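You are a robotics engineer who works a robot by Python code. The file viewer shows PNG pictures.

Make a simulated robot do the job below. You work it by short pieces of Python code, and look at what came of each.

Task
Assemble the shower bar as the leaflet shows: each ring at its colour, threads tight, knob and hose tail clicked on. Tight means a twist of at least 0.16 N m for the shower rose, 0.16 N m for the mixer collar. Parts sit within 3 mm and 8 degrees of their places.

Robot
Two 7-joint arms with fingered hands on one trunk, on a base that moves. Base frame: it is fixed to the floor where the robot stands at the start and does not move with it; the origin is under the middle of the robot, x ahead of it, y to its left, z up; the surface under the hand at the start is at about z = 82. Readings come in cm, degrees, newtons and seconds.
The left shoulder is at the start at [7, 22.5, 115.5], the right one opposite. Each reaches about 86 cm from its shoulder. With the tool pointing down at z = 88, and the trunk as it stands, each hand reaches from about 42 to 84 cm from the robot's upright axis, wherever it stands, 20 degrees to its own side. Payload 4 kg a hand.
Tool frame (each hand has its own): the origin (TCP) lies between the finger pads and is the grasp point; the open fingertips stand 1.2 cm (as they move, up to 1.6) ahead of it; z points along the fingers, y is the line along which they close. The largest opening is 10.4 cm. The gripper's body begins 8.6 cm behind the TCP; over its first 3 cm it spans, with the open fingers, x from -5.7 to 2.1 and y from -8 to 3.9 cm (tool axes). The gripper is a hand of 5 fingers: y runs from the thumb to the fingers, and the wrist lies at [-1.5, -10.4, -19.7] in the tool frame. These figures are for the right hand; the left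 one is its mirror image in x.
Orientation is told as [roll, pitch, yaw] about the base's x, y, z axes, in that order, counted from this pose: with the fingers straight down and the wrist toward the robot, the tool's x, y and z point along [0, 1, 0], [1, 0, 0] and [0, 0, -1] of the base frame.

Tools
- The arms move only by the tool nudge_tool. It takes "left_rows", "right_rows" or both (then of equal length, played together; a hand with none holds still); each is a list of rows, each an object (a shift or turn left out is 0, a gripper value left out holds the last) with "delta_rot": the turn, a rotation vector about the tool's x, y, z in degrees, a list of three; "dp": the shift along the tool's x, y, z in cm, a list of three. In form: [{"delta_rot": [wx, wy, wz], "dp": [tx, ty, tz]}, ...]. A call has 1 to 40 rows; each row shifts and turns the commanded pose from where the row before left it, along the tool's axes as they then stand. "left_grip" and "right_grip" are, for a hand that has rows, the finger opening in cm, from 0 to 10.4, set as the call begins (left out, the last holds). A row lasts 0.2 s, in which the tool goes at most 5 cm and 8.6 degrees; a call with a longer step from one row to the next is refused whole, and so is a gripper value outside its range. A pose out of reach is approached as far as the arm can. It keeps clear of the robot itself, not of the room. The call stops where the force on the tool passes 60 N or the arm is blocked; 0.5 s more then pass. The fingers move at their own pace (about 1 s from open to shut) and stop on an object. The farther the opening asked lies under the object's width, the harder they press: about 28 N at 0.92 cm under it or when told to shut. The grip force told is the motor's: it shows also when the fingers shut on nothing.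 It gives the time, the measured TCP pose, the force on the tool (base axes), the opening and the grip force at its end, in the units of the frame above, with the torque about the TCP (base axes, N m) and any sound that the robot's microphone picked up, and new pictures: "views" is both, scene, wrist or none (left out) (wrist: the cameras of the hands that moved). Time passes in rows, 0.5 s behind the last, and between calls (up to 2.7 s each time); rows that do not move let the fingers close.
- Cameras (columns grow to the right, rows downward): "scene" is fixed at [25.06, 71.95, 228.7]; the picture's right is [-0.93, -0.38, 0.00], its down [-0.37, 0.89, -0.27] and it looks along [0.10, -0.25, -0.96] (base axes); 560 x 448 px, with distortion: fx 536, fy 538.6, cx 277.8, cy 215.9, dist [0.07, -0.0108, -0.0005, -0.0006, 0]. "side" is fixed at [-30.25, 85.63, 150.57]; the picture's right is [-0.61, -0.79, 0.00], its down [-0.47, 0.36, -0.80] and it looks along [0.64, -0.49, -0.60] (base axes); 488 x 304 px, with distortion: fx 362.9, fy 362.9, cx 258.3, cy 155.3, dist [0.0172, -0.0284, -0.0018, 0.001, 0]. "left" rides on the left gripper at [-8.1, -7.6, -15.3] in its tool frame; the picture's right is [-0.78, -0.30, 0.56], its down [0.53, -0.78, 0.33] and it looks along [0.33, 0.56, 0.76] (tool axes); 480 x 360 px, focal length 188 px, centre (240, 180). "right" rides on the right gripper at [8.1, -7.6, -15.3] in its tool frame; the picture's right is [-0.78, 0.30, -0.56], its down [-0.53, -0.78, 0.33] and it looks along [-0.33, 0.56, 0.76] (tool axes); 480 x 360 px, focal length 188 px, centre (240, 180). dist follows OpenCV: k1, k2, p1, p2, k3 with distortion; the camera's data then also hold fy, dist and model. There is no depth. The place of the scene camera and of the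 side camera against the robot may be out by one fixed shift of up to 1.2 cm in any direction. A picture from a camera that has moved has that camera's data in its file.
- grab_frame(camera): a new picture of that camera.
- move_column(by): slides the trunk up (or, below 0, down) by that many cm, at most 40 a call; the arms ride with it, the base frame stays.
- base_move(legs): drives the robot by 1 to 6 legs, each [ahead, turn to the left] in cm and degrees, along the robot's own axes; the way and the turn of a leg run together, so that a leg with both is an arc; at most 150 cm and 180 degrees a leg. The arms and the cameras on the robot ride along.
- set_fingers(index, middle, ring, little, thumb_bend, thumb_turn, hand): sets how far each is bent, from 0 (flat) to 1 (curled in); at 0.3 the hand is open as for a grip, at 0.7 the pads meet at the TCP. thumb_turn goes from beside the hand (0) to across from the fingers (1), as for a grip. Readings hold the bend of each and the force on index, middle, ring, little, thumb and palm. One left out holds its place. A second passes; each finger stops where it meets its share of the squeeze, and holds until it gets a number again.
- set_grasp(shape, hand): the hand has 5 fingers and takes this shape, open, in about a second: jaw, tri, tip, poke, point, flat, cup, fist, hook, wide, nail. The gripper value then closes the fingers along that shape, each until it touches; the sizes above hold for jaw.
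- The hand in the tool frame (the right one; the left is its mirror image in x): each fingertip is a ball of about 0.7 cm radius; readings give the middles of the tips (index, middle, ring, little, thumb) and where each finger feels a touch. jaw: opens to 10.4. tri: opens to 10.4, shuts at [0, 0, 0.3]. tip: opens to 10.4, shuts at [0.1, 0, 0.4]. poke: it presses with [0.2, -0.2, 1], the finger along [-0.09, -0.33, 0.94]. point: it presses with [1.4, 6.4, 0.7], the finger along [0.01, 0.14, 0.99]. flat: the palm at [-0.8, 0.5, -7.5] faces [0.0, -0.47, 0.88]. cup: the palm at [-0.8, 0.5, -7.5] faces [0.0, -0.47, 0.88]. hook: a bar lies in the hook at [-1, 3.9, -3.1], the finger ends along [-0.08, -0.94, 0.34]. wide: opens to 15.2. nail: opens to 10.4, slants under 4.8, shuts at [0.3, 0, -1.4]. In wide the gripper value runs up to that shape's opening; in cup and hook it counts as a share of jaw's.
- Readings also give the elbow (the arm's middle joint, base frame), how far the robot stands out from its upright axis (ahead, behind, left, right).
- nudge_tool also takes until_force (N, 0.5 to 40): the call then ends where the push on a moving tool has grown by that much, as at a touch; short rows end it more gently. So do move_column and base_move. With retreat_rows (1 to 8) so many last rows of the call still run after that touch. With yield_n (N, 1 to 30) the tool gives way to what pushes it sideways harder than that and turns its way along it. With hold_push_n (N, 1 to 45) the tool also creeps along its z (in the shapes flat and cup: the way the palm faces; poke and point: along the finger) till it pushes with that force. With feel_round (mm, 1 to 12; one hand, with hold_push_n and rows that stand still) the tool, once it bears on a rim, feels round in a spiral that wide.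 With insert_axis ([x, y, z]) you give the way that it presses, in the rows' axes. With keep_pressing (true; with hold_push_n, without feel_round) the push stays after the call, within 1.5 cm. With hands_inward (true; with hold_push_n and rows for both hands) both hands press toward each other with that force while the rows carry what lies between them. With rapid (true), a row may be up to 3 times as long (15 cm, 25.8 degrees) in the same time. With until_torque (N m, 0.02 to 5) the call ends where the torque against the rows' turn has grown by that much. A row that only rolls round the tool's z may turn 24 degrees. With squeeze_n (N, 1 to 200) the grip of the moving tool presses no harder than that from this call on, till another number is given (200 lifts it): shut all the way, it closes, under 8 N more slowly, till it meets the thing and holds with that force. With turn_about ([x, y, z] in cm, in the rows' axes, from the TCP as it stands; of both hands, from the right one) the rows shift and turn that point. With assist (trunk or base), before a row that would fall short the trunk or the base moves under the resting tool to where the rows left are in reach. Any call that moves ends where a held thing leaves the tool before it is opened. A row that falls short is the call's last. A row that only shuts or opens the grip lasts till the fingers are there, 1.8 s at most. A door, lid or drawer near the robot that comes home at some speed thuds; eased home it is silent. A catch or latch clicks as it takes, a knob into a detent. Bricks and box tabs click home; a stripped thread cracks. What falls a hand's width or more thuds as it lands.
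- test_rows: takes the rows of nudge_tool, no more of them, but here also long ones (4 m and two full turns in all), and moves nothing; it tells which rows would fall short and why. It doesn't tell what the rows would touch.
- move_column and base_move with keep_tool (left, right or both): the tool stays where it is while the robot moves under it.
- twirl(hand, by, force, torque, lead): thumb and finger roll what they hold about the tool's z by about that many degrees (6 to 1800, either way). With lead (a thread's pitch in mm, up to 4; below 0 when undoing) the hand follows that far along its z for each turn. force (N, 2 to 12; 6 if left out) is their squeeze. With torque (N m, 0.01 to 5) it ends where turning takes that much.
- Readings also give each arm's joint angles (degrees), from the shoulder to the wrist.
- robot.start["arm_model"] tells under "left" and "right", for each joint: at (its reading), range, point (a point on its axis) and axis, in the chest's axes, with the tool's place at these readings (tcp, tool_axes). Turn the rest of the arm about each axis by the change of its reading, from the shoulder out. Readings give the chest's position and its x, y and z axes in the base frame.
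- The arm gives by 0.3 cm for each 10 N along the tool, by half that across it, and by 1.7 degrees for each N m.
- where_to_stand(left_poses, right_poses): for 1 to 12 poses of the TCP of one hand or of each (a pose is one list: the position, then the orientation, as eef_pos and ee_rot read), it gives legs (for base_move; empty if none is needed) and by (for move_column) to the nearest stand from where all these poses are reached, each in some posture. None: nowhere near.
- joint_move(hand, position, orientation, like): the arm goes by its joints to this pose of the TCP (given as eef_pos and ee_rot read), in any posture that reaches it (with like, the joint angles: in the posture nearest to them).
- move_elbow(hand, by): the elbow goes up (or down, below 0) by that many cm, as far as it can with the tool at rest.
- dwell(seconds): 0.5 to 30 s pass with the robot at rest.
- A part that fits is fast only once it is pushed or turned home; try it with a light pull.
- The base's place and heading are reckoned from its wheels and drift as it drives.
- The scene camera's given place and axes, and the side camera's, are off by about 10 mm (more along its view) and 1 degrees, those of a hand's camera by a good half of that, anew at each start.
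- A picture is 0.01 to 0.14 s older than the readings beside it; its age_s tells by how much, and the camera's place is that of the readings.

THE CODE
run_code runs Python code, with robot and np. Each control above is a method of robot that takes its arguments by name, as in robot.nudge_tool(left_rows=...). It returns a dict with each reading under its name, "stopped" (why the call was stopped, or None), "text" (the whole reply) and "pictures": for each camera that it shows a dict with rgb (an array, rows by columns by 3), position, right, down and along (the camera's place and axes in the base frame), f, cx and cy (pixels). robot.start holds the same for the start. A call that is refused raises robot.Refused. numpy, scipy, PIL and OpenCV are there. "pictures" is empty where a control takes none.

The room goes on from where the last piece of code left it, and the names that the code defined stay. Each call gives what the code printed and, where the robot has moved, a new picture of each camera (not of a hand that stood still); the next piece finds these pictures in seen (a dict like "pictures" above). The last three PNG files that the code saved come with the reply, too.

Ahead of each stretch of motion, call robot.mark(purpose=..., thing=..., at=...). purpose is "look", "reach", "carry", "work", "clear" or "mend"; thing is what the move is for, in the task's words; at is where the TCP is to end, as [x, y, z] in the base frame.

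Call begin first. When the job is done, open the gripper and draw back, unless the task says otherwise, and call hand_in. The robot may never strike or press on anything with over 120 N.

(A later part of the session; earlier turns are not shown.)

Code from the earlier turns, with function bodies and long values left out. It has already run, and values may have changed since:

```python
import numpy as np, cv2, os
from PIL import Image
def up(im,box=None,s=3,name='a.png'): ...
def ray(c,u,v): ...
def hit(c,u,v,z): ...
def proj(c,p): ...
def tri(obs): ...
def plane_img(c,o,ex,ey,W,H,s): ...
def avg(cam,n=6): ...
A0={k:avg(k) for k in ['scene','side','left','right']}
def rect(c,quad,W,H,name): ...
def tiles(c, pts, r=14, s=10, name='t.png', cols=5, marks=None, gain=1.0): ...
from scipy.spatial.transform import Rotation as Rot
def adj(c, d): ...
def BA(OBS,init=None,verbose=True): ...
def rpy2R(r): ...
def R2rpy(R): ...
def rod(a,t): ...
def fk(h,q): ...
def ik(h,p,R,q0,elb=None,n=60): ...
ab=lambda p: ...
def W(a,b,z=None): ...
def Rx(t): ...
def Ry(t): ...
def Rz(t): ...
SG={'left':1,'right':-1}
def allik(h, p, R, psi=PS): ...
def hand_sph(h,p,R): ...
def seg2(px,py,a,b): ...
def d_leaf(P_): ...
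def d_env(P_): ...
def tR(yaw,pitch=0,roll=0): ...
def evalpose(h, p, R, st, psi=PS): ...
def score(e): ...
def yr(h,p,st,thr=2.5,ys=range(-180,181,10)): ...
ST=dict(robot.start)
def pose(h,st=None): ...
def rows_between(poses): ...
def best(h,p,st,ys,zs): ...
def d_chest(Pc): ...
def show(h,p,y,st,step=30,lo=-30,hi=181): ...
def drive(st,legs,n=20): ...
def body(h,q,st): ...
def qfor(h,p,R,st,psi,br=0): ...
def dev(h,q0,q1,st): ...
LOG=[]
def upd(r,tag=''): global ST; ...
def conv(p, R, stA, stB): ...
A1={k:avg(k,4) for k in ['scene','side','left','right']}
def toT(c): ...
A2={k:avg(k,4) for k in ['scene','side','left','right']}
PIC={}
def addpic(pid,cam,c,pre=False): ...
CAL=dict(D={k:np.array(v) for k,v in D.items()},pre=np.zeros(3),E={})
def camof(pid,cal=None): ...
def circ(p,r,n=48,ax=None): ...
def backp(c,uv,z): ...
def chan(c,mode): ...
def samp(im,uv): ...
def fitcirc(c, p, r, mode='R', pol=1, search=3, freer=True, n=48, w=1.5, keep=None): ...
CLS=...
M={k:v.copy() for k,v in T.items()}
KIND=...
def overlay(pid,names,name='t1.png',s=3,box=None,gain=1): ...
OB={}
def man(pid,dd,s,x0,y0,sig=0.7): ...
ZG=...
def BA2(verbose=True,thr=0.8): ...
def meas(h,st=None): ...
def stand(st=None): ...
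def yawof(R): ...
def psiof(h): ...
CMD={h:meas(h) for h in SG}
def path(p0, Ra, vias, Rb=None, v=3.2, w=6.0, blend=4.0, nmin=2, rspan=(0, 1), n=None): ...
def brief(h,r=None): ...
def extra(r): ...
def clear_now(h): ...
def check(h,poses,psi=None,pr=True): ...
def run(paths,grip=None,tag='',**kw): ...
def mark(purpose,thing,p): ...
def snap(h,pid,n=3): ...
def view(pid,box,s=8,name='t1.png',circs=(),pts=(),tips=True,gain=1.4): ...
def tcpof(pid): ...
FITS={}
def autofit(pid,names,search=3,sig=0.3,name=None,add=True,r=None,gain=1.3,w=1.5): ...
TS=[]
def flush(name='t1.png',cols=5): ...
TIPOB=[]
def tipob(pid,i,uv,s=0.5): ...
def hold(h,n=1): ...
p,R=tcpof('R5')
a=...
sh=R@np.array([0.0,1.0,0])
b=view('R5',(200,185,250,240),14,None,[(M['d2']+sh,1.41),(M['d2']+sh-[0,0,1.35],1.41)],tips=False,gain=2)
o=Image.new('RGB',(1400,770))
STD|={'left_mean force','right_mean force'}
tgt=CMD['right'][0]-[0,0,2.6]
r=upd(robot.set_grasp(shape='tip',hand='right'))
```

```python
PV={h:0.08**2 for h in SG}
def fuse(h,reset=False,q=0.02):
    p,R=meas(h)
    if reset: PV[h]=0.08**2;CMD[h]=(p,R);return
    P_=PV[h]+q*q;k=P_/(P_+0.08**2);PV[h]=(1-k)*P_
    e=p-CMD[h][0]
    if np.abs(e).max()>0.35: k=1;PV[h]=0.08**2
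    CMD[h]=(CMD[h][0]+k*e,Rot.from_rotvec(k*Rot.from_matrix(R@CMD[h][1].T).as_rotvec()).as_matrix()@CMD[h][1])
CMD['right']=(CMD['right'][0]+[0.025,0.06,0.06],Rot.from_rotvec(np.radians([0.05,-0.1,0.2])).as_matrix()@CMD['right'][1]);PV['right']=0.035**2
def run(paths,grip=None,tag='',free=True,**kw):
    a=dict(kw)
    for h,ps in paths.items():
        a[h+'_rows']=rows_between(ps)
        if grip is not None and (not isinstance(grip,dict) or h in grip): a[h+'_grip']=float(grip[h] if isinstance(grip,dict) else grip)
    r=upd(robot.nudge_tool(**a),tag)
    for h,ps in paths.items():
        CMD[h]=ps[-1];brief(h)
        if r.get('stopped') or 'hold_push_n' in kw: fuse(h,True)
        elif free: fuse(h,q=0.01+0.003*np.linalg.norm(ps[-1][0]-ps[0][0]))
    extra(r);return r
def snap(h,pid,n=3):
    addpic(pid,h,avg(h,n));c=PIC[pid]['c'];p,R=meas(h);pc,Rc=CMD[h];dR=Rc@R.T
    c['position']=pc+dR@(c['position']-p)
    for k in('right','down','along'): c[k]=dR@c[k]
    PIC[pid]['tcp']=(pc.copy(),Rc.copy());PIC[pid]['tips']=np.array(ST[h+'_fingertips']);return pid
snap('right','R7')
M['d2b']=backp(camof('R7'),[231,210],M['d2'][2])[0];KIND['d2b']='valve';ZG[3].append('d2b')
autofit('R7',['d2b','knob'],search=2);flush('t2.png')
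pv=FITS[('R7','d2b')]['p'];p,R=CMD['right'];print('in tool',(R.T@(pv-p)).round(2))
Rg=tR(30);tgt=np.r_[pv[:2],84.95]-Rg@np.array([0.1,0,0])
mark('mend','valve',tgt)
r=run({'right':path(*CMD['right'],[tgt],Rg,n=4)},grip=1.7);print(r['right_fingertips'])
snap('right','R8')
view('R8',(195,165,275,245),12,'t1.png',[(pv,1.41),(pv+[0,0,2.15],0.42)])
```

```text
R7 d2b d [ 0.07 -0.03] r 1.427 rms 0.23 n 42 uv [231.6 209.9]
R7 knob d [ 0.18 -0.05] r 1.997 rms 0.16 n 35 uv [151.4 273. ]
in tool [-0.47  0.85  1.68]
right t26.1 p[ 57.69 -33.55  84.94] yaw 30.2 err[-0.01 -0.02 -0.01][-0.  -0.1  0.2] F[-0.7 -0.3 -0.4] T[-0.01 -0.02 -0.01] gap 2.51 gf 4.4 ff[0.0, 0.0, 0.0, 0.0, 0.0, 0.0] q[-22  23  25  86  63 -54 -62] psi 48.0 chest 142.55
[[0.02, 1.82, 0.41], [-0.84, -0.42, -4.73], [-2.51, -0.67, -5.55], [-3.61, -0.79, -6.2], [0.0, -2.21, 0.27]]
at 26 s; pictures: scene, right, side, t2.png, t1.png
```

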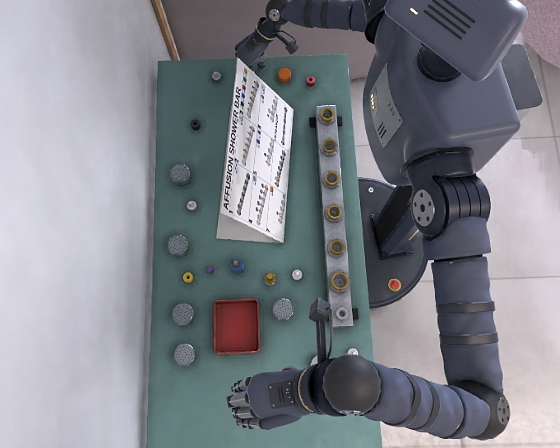

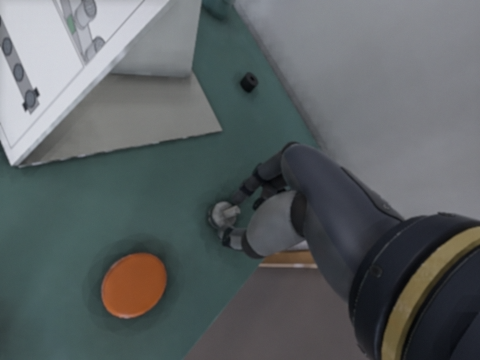

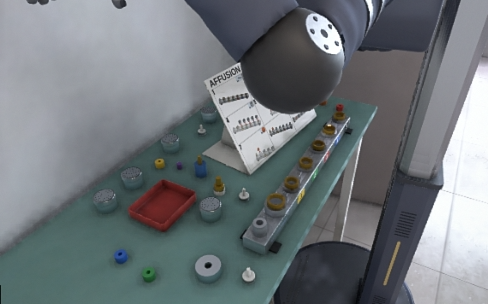

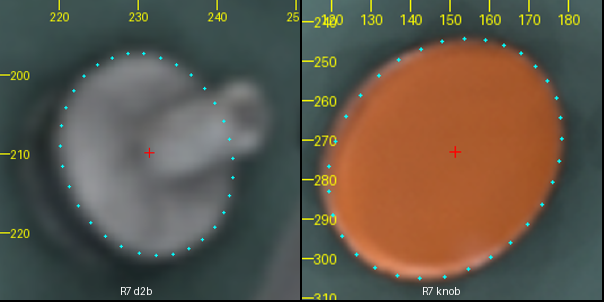

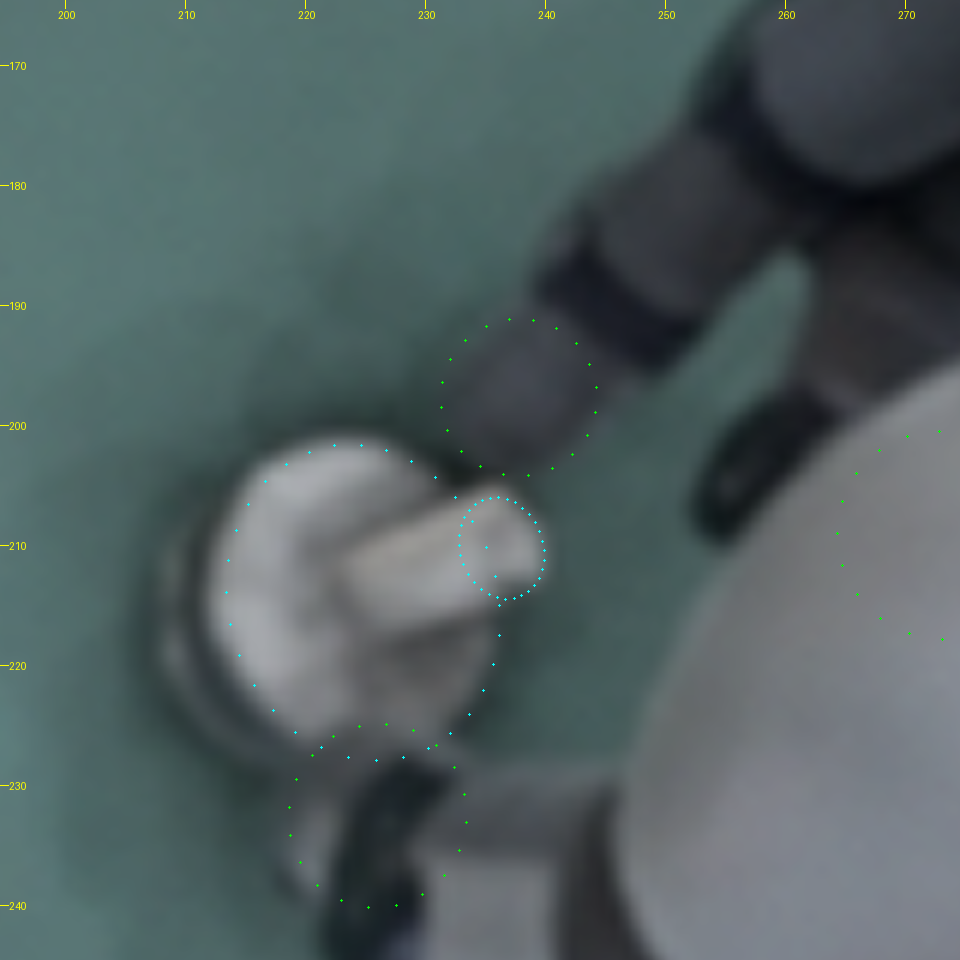

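```python
autofit('R8',['d2b'],search=2,add=False);TS.clear()
pv=FITS[('R8','d2b')]['p'];p,R=CMD['right'];e=R.T@(pv-p);print('in tool',e.round(2))
tgt=p+R@np.array([e[0]-0.07,e[1],0])
r=run({'right':[CMD['right'],(tgt,R)]+[(tgt,R)]*5},grip=0,squeeze_n=6);print(r['right_fingertips'])
snap('right','R9')
view('R9',(195,165,275,245),12,'t1.png',[(pv,1.41),(pv+[0,0,2.15],0.42)])
```

```text
R8 d2b d [0.01 0.05] r 1.427 rms 0.22 n 39 uv [224.5 214.1]
in tool [ 0.2  -0.01  1.72]
right t28.0 p[ 57.62 -33.33  84.88] yaw 30.2 err[-0.    0.09 -0.07][-0.  -0.1  0.2] F[-0.3  0.5  0.2] T[-0.04  0.03  0.03] gap 0.65 gf 5.9 ff[4.1, 0.0, 0.1, 0.1, 4.1, 0.1] q[-22  22  25  86  63 -54 -62] psi 48.0 chest 142.55
  STOP: None {'right_touch': [[0.22, 0.19, 0.35], None, None, None, [0.17, -0.47, 0.32]]}
[[0.09, 0.68, 0.41], [-0.87, -0.3, -5.27], [-2.56, -0.73, -6.13], [-3.62, -0.81, -6.67], [0.02, -1.06, 0.14]]
at 28 s; pictures: scene, right, side, t1.png
```

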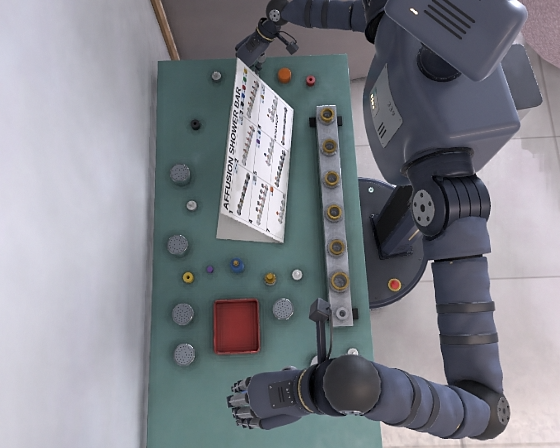

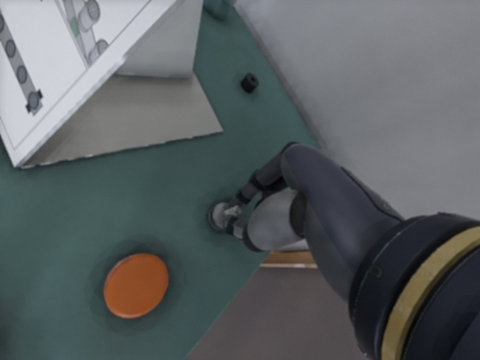

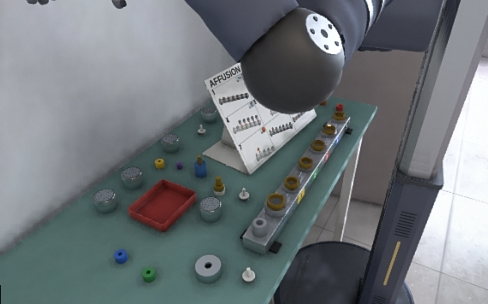

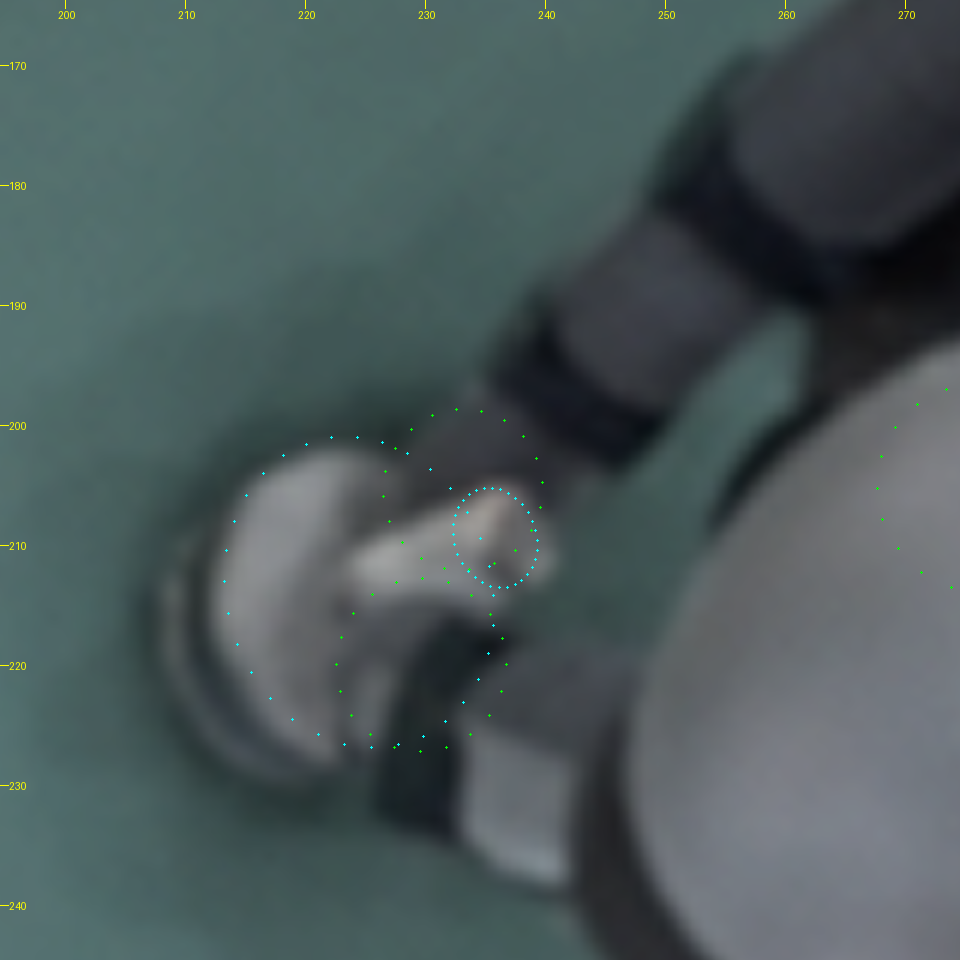

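```python
p,R=CMD['right']
tgt=np.r_[M['s1'][:2],92.2]-tR(55)@np.array([0.2,-0.14,0])
ps=path(p,R,[np.r_[p[:2],91],[43,-29,94.5],tgt+[0,0,1.5],tgt],tR(55),v=3);check('right',ps)
mark('carry','valve',tgt-[0,0,3])
r=run({'right':ps})
snap('right','R10')
view('R10',(170,165,275,255),10,'t1.png',[(M['s1'],1.93),(M['s1'],1.5)])
```

```text
check right 14 rows; hand 2.2 arm 9.3 | every row is in reach
right t31.3 p[ 36.17 -17.57  92.25] yaw 54.9 err[ 0.05 -0.15  0.05][ 0.3  0.1 -0.1] F[ 0.1  0.2 -0.1] T[0.   0.   0.02] gap 0.63 gf 6.3 ff[4.5, 0.1, 0.0, 0.1, 4.3, 0.0] q[-59   9  19 126  60 -54 -74] psi 82.0 chest 142.49
  STOP: None {'right_touch': [[0.17, 0.21, 0.39], None, None, None, [0.19, -0.48, 0.26]]}
at 31 s; pictures: scene, right, side, t1.png
```

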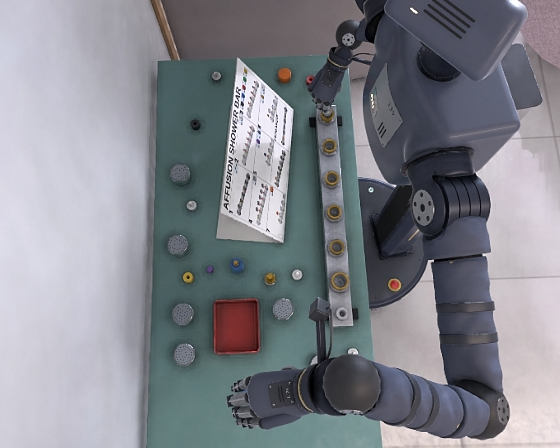

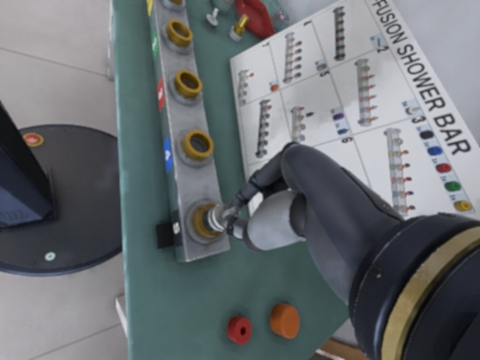

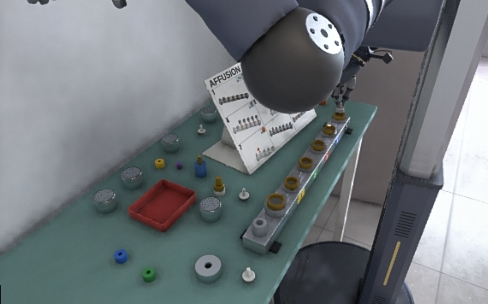

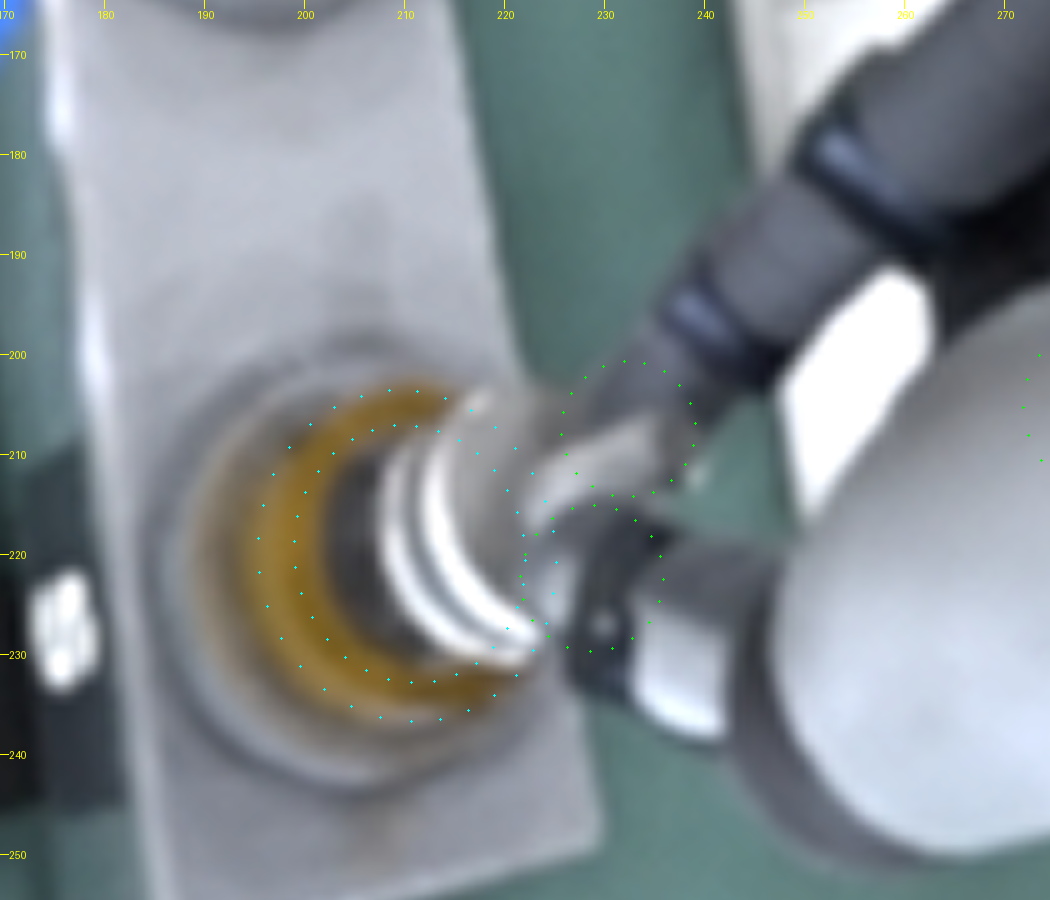

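```python
a=view('R10',(170,120,225,175),12,None,[(M['s2'],1.93),(M['s2'],1.45)],tips=False,gain=1.2)
b=view('R10',(160,58,215,113),12,None,[(M['s3'],1.93),(M['s3'],1.45)],tips=False,gain=1.2)
c_=view('R10',(185,192,240,247),12,None,[],tips=False,gain=1.0)
d_=view('R0',(104,305,159,360),12,None,[(M['s1'],1.93),(M['s1'],1.45)],tips=False,gain=1.3)
o=Image.new('RGB',(1320,1320));o.paste(a,(0,0));o.paste(b,(660,0));o.paste(c_,(0,660));o.paste(d_,(660,660));o.save('t1.png')
autofit('R10',['red','knob','d4'],search=3);flush('t2.png')
view('R10',(140,0,320,180),7,'t3.png',[(M[k],1.93) for k in ['s2','s3','s4','s5']],[M[k] for k in ['BL','g21','g22','tail','V4']],tips=False,gain=1)
```

```text
R10 red d [0.17 0.05] r 1.357 rms 0.15 n 41 uv [242.6 330.5]
R10 knob d [ 0.32 -0.06] r 2.035 rms 0.22 n 36 uv [290.  321.2]
R10 d4 d [0.38 0.58] r 1.493 rms 0.34 n 41 uv [211.8  19.5]
at 31 s; pictures: t1.png, t2.png, t3.png
```

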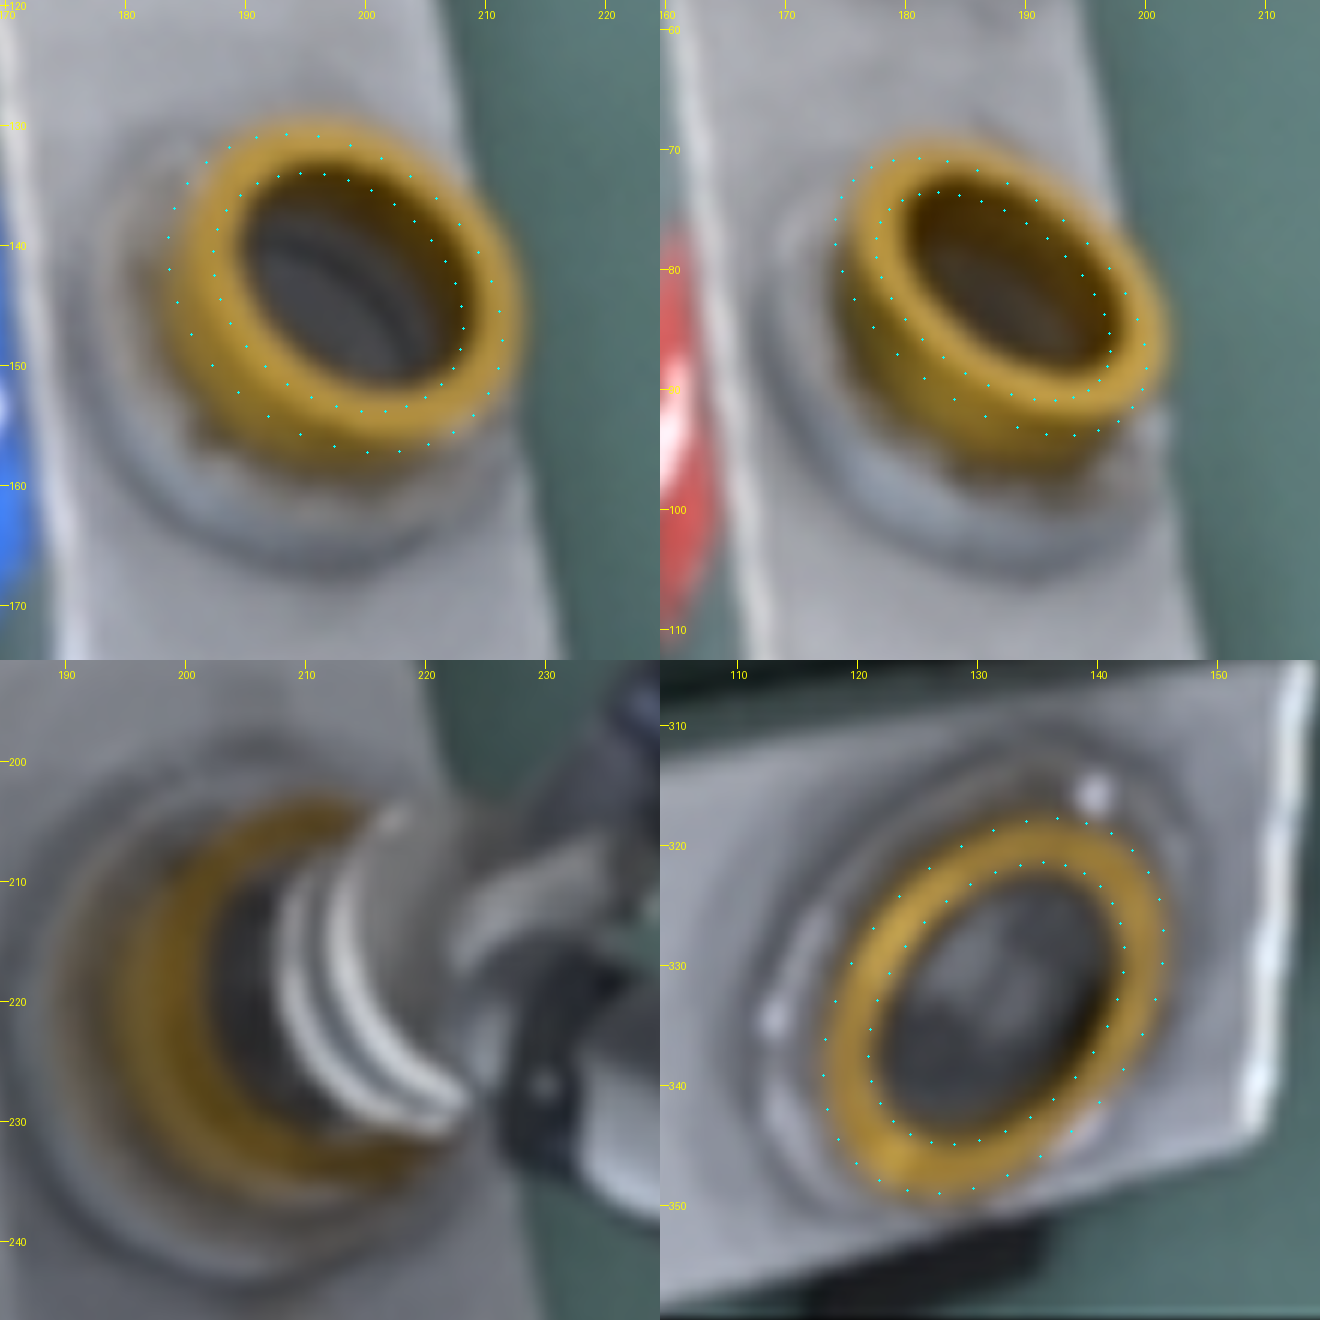

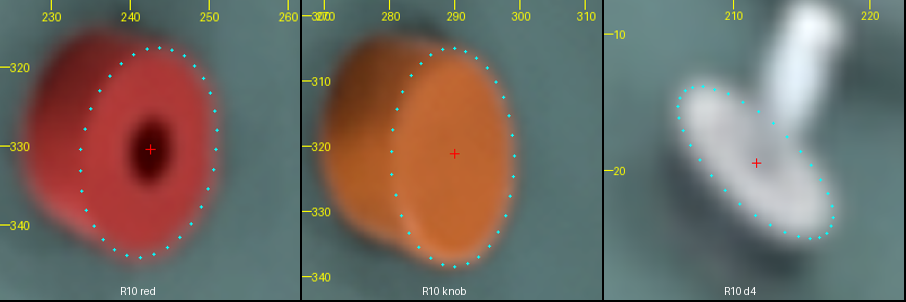

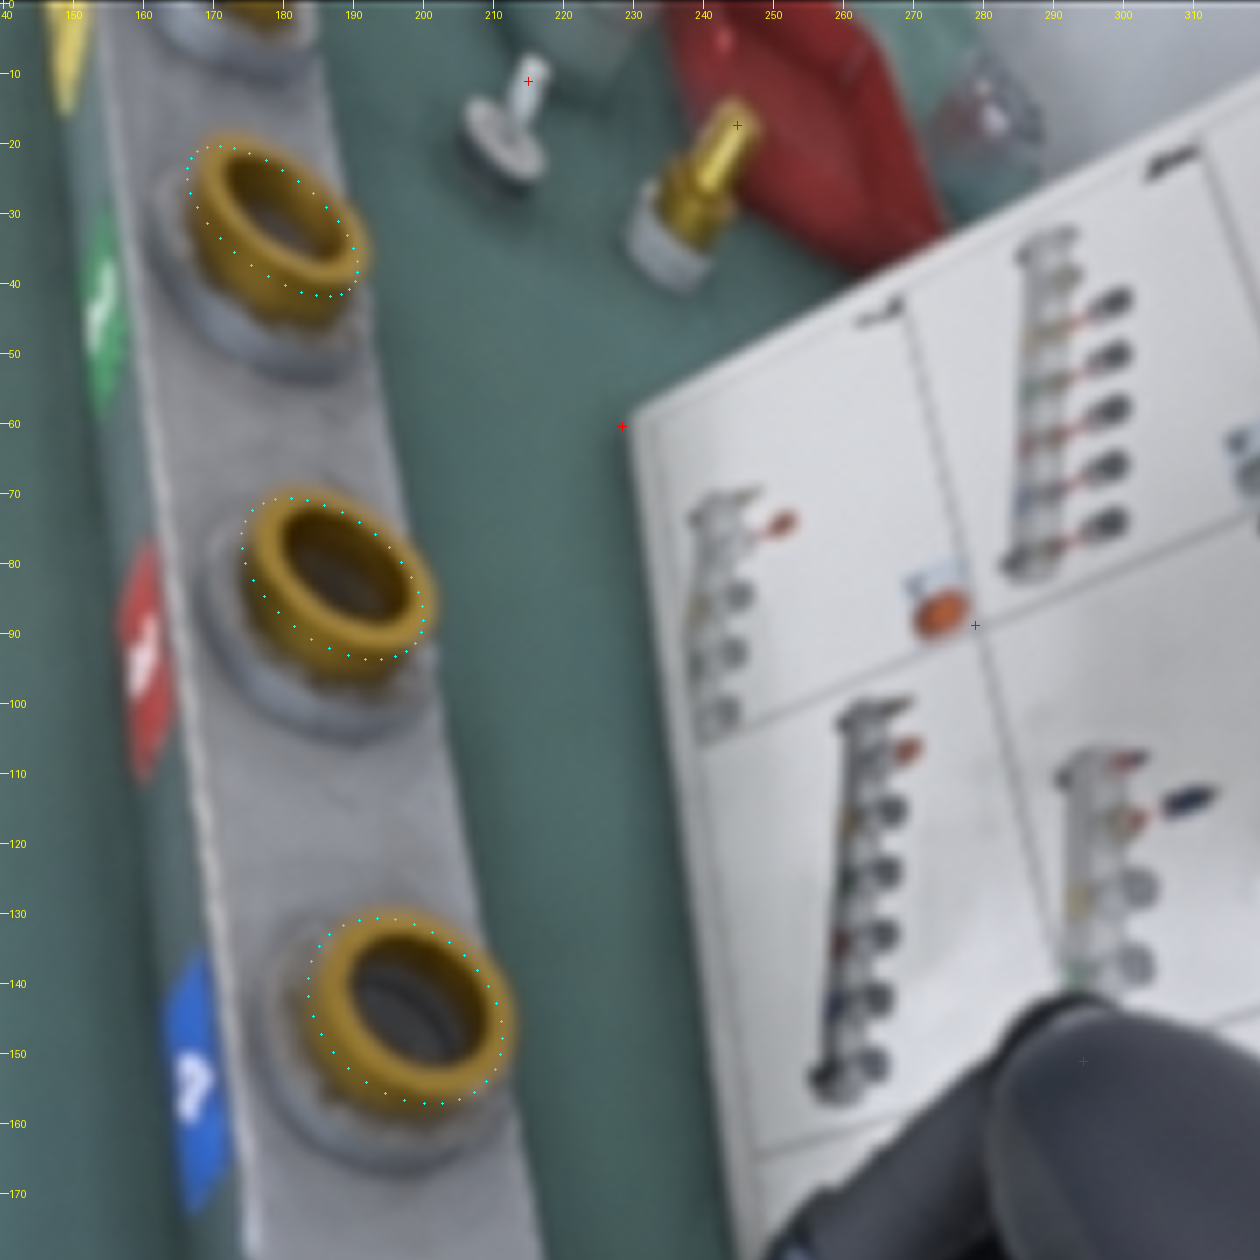

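```python
CLS['sock']=(1.4,'R',-1)
autofit('R10',['s2','s3','s4'],search=3);autofit('R2',['s1'],search=1.5);autofit('R0',['s1'],search=1.5,add=False)
c=camof('R10');f=fitcirc(c,M['s1']+[0.15,0.1,0],1.4,'yel',-1,search=1,freer=False,keep=lambda uv,nr:(uv[:,0]<207)|((uv[:,1]>229)&(uv[:,0]<211)));print(f['p']-M['s1'],f['uv'],f['n'],f['rms'])
TS.append(view('R10',(190,200,230,240),8,None,[(f['p'],1.4)],[f['uv']],tips=False).resize((300,300)))
OB[('R10','s1')]=(f['uv'],0.5);OB[('R10','BL')]=(np.array([229.3,58.8]),0.7);OB[('R10','g21')]=(np.array([279.3,88.8]),0.9);OB[('R10','V4')]=(np.array([216.0,9.4]),0.7);OB[('R10','tail')]=(np.array([245.5,16.0]),0.9)
OB[('R10','d4')]=(OB[('R10','d4')][0]-[0,0.3],0.7)
flush(cols=3)
SD=BA2(thr=1.0)
for p in CAL['E']: print(p,CAL['E'][p].round(2))
for k in ['V2','d2','s1','s2','knob','red','tabNR']: print(k,M[k].round(2),SD[k].round(2))
```

```text
R10 s2 d [0.26 0.24] r 1.4 rms 0.13 n 48 uv [199.7 142.5]
R10 s3 d [0.29 0.43] r 1.386 rms 0.13 n 48 uv [189.2  80.5]
R10 s4 d [0.33 0.65] r 1.382 rms 0.02 n 44 uv [180.5  29.3]
R2 s1 d [-0.02  0.03] r 1.416 rms 0.15 n 48 uv [ 39.3 165.7]
R0 s1 d [-0.03  0.01] r 1.395 rms 0.13 n 48 uv [131.8 333.1]
[0.1869878  0.07393646 0.        ] [212.29300077 218.84813219] 19 0.15808750416043987
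cost 104.0 n 251
scene [ 0.74  0.1  -2.41  1.04 -0.34 -0.58] [0.62 0.57 0.39 0.2  0.23 0.14]
side [ 0.61  0.37 -0.98  0.36 -0.99 -0.54] [0.43 0.38 0.4  0.19 0.2  0.2 ]
left [-0.33 -0.06  1.08 -0.02 -0.   -0.07] [0.21 0.2  0.22 0.17 0.16 0.15]
right [ 0.27  0.43 -0.41  0.18  0.92 -0.63] [0.06 0.05 0.19 0.1  0.16 0.11]
pre [0.41 0.3  0.92]
bad [('L1', 'g12', [-0.7, 1.4]), ('R1', 'V1', [0.6, -1.6]), ('R1', 's1', [-0.1, -1.1]), ('R1', 'barFR', [1.7, -0.3])]
L0 [ 0.02 -0.02  0.05 -0.03 -0.01 -0.02]
R0 [-0.   -0.02  0.06 -0.01  0.01 -0.01]
L1 [-0.05  0.   -0.03  0.    0.05  0.01]
R1 [ 0.03  0.04  0.07  0.03 -0.07  0.02]
L2 [ 0.03  0.04 -0.03  0.04 -0.02  0.01]
R2 [ 0.08  0.03 -0.06 -0.   -0.01 -0.  ]
R3 [ 0.01 -0.08  0.01 -0.02 -0.01 -0.  ]
R4 [ 0.03  0.03  0.01  0.01 -0.01 -0.  ]
R7 [-0.1   0.02 -0.02  0.    0.02 -0.  ]
R10 [-0.04 -0.04 -0.08 -0.05  0.03  0.01]
V2 [ 56.57 -33.47  85.54] [0.13 0.06 0.18]
d2 [ 56.57 -33.47  83.38] [0.13 0.06 0.19]
s1 [ 35.9  -17.42  88.05] [0.12 0.06 0.16]
s2 [35.78 -7.43 88.05] [0.13 0.07 0.16]
knob [ 47.94 -33.44  84.28] [0.12 0.05 0.19]
red [ 39.94 -31.44  83.76] [0.12 0.06 0.18]
tabNR [ 27.89 -40.97  82.21] [0.16 0.17 0.27]
at 31 s; pictures: t1.png
```

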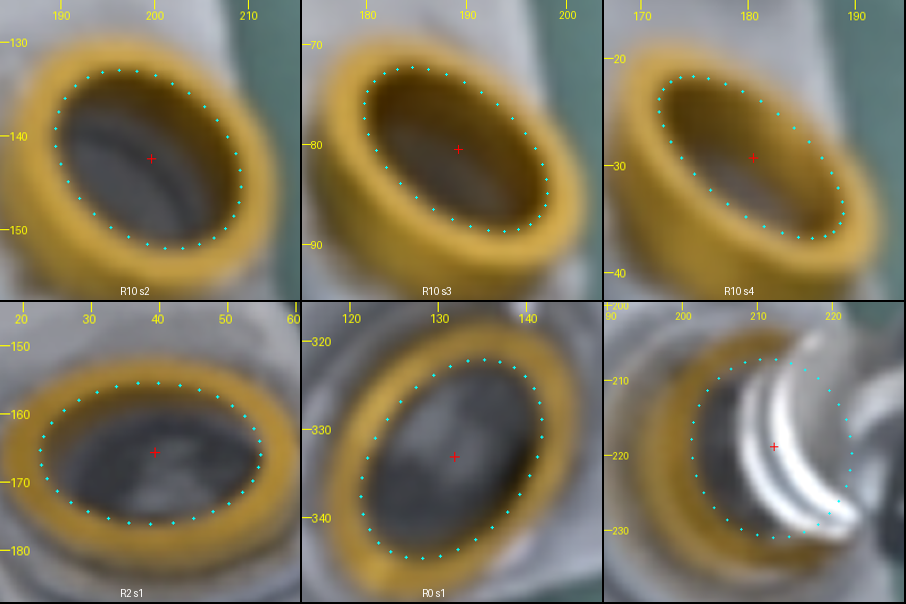

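```python
def inhand(pid,pt): p,R=tcpof(pid);return p+R@np.array(pt,float)
def totool(pid,w): p,R=tcpof(pid);return R.T@(np.array(w)-p)
def side(ims,name):
    o=Image.new('RGB',(sum(i.width for i in ims),max(i.height for i in ims)));x=0
    for i in ims: o.paste(i,(x,0));x+=i.width
    o.save(name)
ims=[]
for pid,g in [('R8',2),('R9',2),('R10',1.1)]:
    c=camof(pid);fl=fitcirc(c,inhand(pid,[0.2,-0.14,2.85]),1.38,'R',1,search=0,freer=False,w=2,keep=lambda uv,nr:(nr[:,0]<-0.3)|((nr[:,1]>0.5)&(nr[:,0]<0.1)))
    print(pid,totool(pid,fl['p']).round(2),fl['n'],fl['rms'])
    ims.append(view(pid,(202,195,244,237),13,None,[(inhand(pid,[0.2,-0.14,1.57]),1.38),(inhand(pid,[0.2,-0.14,2.85]),1.38)],tips=False,gain=g))
side(ims,'t1.png')
```

```text
R8 [ 0.25 -0.05  2.85] 15 0.13822966945955154
R9 [ 0.06 -0.24  2.85] 15 0.20815255222399628
R10 [ 0.07 -0.05  2.85] 16 0.14757684138631422
at 31 s; pictures: t1.png
```

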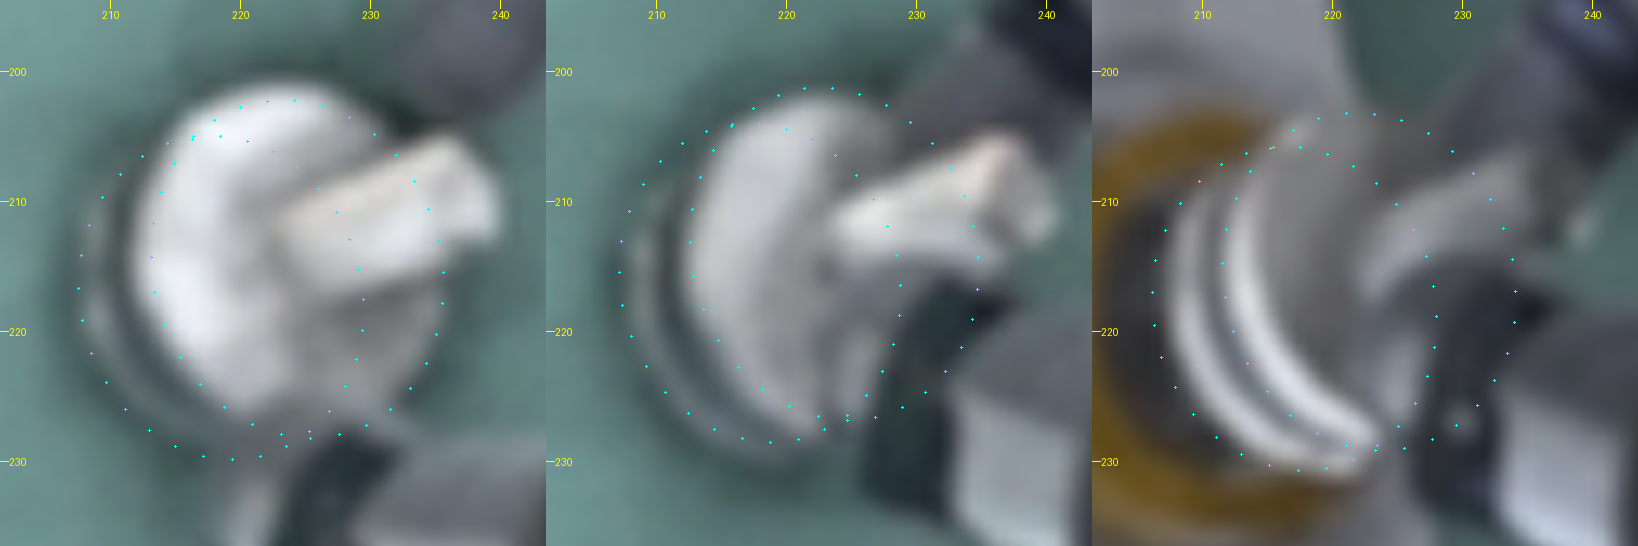

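```python
for h in SG:
    for i in range(3):
        c=robot.grab_frame(camera=h)['pictures'][h];print(h,c['position'],c['right'],c['along'],c['age_s'])
print('seen',seen['right']['position'],seen['right']['right'])
print('L',A0['left']['position'],A1['left']['position'],A2['left']['position'],robot.start['pictures']['left']['position'])
for pid in ['R3','R4','R5','R6']:
    c=PIC[pid]['c'];p,R=PIC[pid]['tcp'];pc,Rc=PIC[pid]['cmd']
    print(pid,c['position'].round(2),(R.T@(c['position']-p)).round(2),(Rc.T@(c['position']-pc)).round(2),(R.T@c['along']).round(4),(Rc.T@c['along']).round(4))
for pid in ['R7','R8','R9','R10']:
    c=PIC[pid]['c'];p,R=PIC[pid]['tcp'];print(pid,(R.T@(c['position']-p)).round(2),(R.T@c['along']).round(4))
```

```text
left [ 22.44  62.98 154.23] [ 0.1804 -0.8107 -0.5569] [ 0.2787  0.5851 -0.7615] 0.104
left [ 22.44  62.98 154.23] [ 0.1804 -0.8107 -0.5569] [ 0.2787  0.5851 -0.7615] 0.104
left [ 22.44  62.98 154.23] [ 0.1804 -0.8107 -0.5569] [ 0.2787  0.5851 -0.7615] 0.104
right [ 30.91  -6.84 107.72] [0.8195 0.1484 0.5535] [ 0.4265  0.4872 -0.762 ] 0.105
right [ 30.91  -6.84 107.72] [0.8195 0.1484 0.5535] [ 0.4265  0.4872 -0.762 ] 0.105
right [ 30.91  -6.84 107.72] [0.8195 0.1484 0.5535] [ 0.4265  0.4872 -0.762 ] 0.105
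seen [ 30.91  -6.84 107.72] [0.8195 0.1484 0.5535]
L [ 34.7   37.72 127.27] [ 34.68  37.79 154.34] [ 22.34  63.   154.14] [ 34.7   37.72 127.27]
R3 [ 45.69 -30.19 105.32] [  8.27  -7.67 -15.35] [  8.15  -7.66 -15.32] [-0.3323  0.5574  0.7609] [-0.3299  0.5601  0.7599]
R4 [ 45.93 -30.26 100.36] [  8.17  -7.71 -15.51] [  8.18  -7.65 -15.51] [-0.3338  0.5568  0.7606] [-0.3314  0.5596  0.7596]
R5 [ 45.91 -30.27 100.38] [  8.15  -7.7  -15.53] [  8.19  -7.67 -15.53] [-0.3329  0.5564  0.7613] [-0.3318  0.5592  0.7597]
R6 [ 45.91 -30.34 102.69] [  8.03  -7.72 -15.22] [  8.12  -7.71 -15.24] [-0.3327  0.5565  0.7615] [-0.3316  0.5593  0.7599]
R7 [  8.07  -7.57 -15.25] [-0.3333  0.5565  0.7611]
R8 [  8.13  -7.58 -15.25] [-0.3329  0.5566  0.7612]
R9 [  8.12  -7.76 -15.51] [-0.3328  0.5565  0.7613]
R10 [  8.14  -7.43 -15.45] [-0.3346  0.5541  0.7622]
at 31 s; pictures: none, as the robot has not moved
```

```python
def camR(c):
    Rc=np.stack([c['right'],c['down'],c['along']],1);U,_,Vt=np.linalg.svd(Rc);return U@Vt
ms=[PIC[p]['tcp'][1].T@camR(PIC[p]['c']) for p in ['R3','R4','R5','R6','R7','R8','R9','R10']]
mir=np.diag([-1,1,1.]);
ms+=[pose('right',robot.start)[1].T@camR(A0['right']),mir@pose('left',robot.start)[1].T@camR(A0['left'])@mir,mir@pose('left',LOG[1][1])[1].T@camR(A1['left'])@mir,mir@pose('left',LOG[2][1])[1].T@camR(A2['left'])@mir]
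MR=Rot.from_matrix(np.array(ms)).mean().as_matrix();print(MR.round(4),[round(float(np.degrees(Rot.from_matrix(MR.T@m).magnitude())),2) for m in ms])
MNT={'right':(np.array([8.12,-7.62,-15.32]),MR),'left':(np.array([-8.12,-7.62,-15.32]),mir@MR@mir)}
def setcam(pid,p,R):
    h=PIC[pid]['cam'];c=PIC[pid]['c'];c['position']=p+R@MNT[h][0];c['right'],c['down'],c['along']=(R@MNT[h][1]).T;PIC[pid]['tcp']=(p.copy(),R.copy())
def camhand(h,c):
    R=camR(c)@MNT[h][1].T;return c['position']-R@MNT[h][0],R
def rmean(*Rs): return Rot.from_matrix(np.array(Rs)).mean().as_matrix()
for pid,h,st in [('L0','left',robot.start),('R0','right',robot.start),('L1','left',LOG[1][1]),('R1','right',LOG[1][1]),('L2','left',LOG[2][1]),('R2','right',LOG[2][1])]:
    p,R=meas(h,st);p2,R2=camhand(h,PIC[pid]['c']);setcam(pid,0.58*p+0.42*p2,rmean(R,R2))
for pid in ['R3','R4','R5','R6']:
    p,R=PIC[pid]['tcp'];p2,R2=camhand('right',PIC[pid]['c']);setcam(pid,0.4*(PIC[pid]['cmd'][0]+[.025,.06,.06])+0.35*p+0.25*p2,rmean(R,R2))
for pid in ['R7','R8','R9','R10']:
    st=[l for t,l in LOG if np.allclose(l['right_fingertips'],PIC[pid]['tips'])][-1];p,R=meas('right',st);pc,Rc=PIC[pid]['tcp'];p2,R2=camhand('right',PIC[pid]['c'])
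    p2=p+(p2-pc);R2=R@Rc.T@R2;setcam(pid,0.5*pc+0.25*p+0.25*p2,rmean(R,R2))
def snap(h,pid,n=3):
    addpic(pid,h,avg(h,n));p,R=meas(h);p2,R2=camhand(h,PIC[pid]['c']);pc=CMD[h][0]
    pp=0.5*pc+0.22*p+0.28*p2 if np.abs(pc-p).max()<0.3 else 0.58*p+0.42*p2
    setcam(pid,pp,rmean(R,R2));PIC[pid]['cmd']=CMD[h];PIC[pid]['tips']=np.array(ST[h+'_fingertips']);return pid
TIPOB.clear()
tipob('R3',0,(233,190.5),.7);tipob('R3',1,(245.3,199),.7);tipob('R3',4,(225.7,233),0.9);tipob('R4',0,(232,193.5),0.7);tipob('R4',1,(244.2,201),0.7);tipob('R4',4,(225,229.8),0.9);tipob('R8',0,(237.8,197.5),.7)
OB[('R8','d2b')]=(FITS[('R8','d2b')]['uv'],0.3)
CAL['E'].clear();SD=BA2(thr=1.2)
for p in CAL['E']: print(p,CAL['E'][p].round(2))
for k in ['V2','d2','s1','s2','knob','red','tabNR']: print(k,M[k].round(2),SD[k].round(2))
print('disc z in tool at grasp',totool('R8',M['d2b']).round(2))
for pid in ['R9','R10']:
    c=camof(pid);fl=fitcirc(c,inhand(pid,[0.1,-0.1,2.85]),1.38,'R',1,search=0,freer=False,w=2,keep=lambda uv,nr:(nr[:,0]<-0.3)|((nr[:,1]>0.5)&(nr[:,0]<0.1)))
    print(pid,totool(pid,fl['p']).round(2),fl['n'],fl['rms'])
print('socket in tool',totool('R10',M['s1']).round(2),totool('R10',backp(c,OB[('R10','s1')][0],M['s1'][2])[0]).round(2),'true-cmd',(tcpof('R10')[0]-CMD['right'][0]).round(2))
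```

```text
[[-0.7771 -0.5339 -0.3333]
 [ 0.2952 -0.7769  0.5562]
 [-0.5559  0.3338  0.7613]] [0.1, 0.1, 0.1, 0.04, 0.15, 0.11, 0.12, 0.2, 0.13, 0.15, 0.17, 0.17]
cost 96.0 n 255
scene [ 0.63  0.16 -2.67  1.01 -0.3  -0.6 ] [0.62 0.57 0.39 0.2  0.23 0.14]
side [ 0.59  0.51 -1.23  0.33 -1.01 -0.54] [0.43 0.38 0.4  0.19 0.2  0.2 ]
left [-0.32  0.04  1.13 -0.06 -0.01  0.01] [0.21 0.2  0.22 0.17 0.16 0.15]
right [ 0.25  0.36 -0.35  0.08  0.87 -0.74] [0.06 0.05 0.19 0.1  0.16 0.11]
pre [0.39 0.26 0.92]
bad [('L1', 'g12', [-0.7, 1.3]), ('R1', 'V1', [0.8, -1.5]), ('R1', 'barFR', [1.9, -0.3])]
L0 [ 0.01 -0.01  0.05 -0.02 -0.01 -0.01]
R0 [-0.01 -0.01  0.04 -0.    0.01 -0.01]
L1 [-0.04  0.   -0.02  0.    0.04  0.01]
R1 [ 0.04  0.01  0.07  0.02 -0.07  0.  ]
L2 [ 0.03  0.03 -0.04  0.04 -0.02  0.01]
R2 [ 0.07  0.03 -0.03  0.01 -0.02  0.  ]
R3 [-0.03 -0.06 -0.02 -0.02  0.01 -0.  ]
R4 [-0.02 -0.    0.03  0.   -0.   -0.01]
R7 [-0.01 -0.    0.01 -0.   -0.    0.  ]
R8 [-0.02 -0.02 -0.01 -0.    0.01 -0.  ]
R10 [-0.02  0.01 -0.09 -0.05  0.02  0.03]
V2 [ 56.62 -33.49  85.36] [0.13 0.06 0.18]
d2 [ 56.62 -33.49  83.19] [0.13 0.06 0.19]
s1 [ 35.89 -17.42  87.89] [0.12 0.06 0.16]
s2 [35.77 -7.41 87.89] [0.13 0.07 0.16]
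knob [ 47.97 -33.47  84.05] [0.12 0.05 0.19]
red [ 39.93 -31.47  83.56] [0.12 0.06 0.18]
tabNR [ 27.88 -40.99  82.09] [0.17 0.17 0.27]
disc z in tool at grasp [ 0.19 -0.02  1.73]
R9 [ 0.14 -0.15  2.85] 15 0.1727098985955206
R10 [ 0.16 -0.22  2.85] 15 0.16896313954819253
socket in tool [ 0.25 -0.09  4.29] [ 0.28 -0.13  4.29] true-cmd [ 0.01  0.   -0.05]
at 31 s; pictures: none, as the robot has not moved
```

```python
p,R=CMD['right']
tgt=p+R@np.array([0.14,0.05,1.1])
r=run({'right':path(p,R,[tgt],n=3)})
snap('right','R11');c=camof('R11')
fl=fitcirc(c,inhand('R11',[0.1,-0.1,2.85]),1.38,'R',1,search=0,freer=False,w=2,keep=lambda uv,nr:(nr[:,0]<-0.3)|((nr[:,1]>0.5)&(nr[:,0]<0.1)));print(totool('R11',fl['p']).round(2))
autofit('R11',['s2','s3','red'],search=2);TS.clear()
view('R11',(190,192,245,247),14,'t1.png',[(M['s1'],1.4),(M['s1'],1.93)],tips=False,gain=1.2);print(totool('R11',M['s1']).round(2))
```

```text
right t32.2 p[ 35.95 -17.3   91.2 ] yaw 54.8 err[-0.11  0.09  0.07][ 0.1  0.1 -0.1] F[ 0.2  0.6 -0.4] T[-0.02 -0.    0.01] gap 0.63 gf 5.8 ff[4.4, 0.0, 0.0, 0.1, 4.3, 0.0] q[-59  12  16 124  60 -50 -73] psi 87.0 chest 142.5
  STOP: None {'right_touch': [[0.27, 0.16, 0.44], None, None, None, [0.15, -0.48, 0.29]]}
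[ 0.14 -0.23  2.85]
R11 s2 d [-0.1   0.01] r 1.386 rms 0.01 n 48 uv [203.2 140.1]
R11 s3 d [-0.12  0.02] r 1.375 rms 0.13 n 48 uv [191.8  76.5]
R11 red d [-0.04 -0.03] r 1.356 rms 0.16 n 44 uv [248.5 334.6]
[ 0.01 -0.19  3.3 ]
at 32 s; pictures: scene, right, side, t1.png
```

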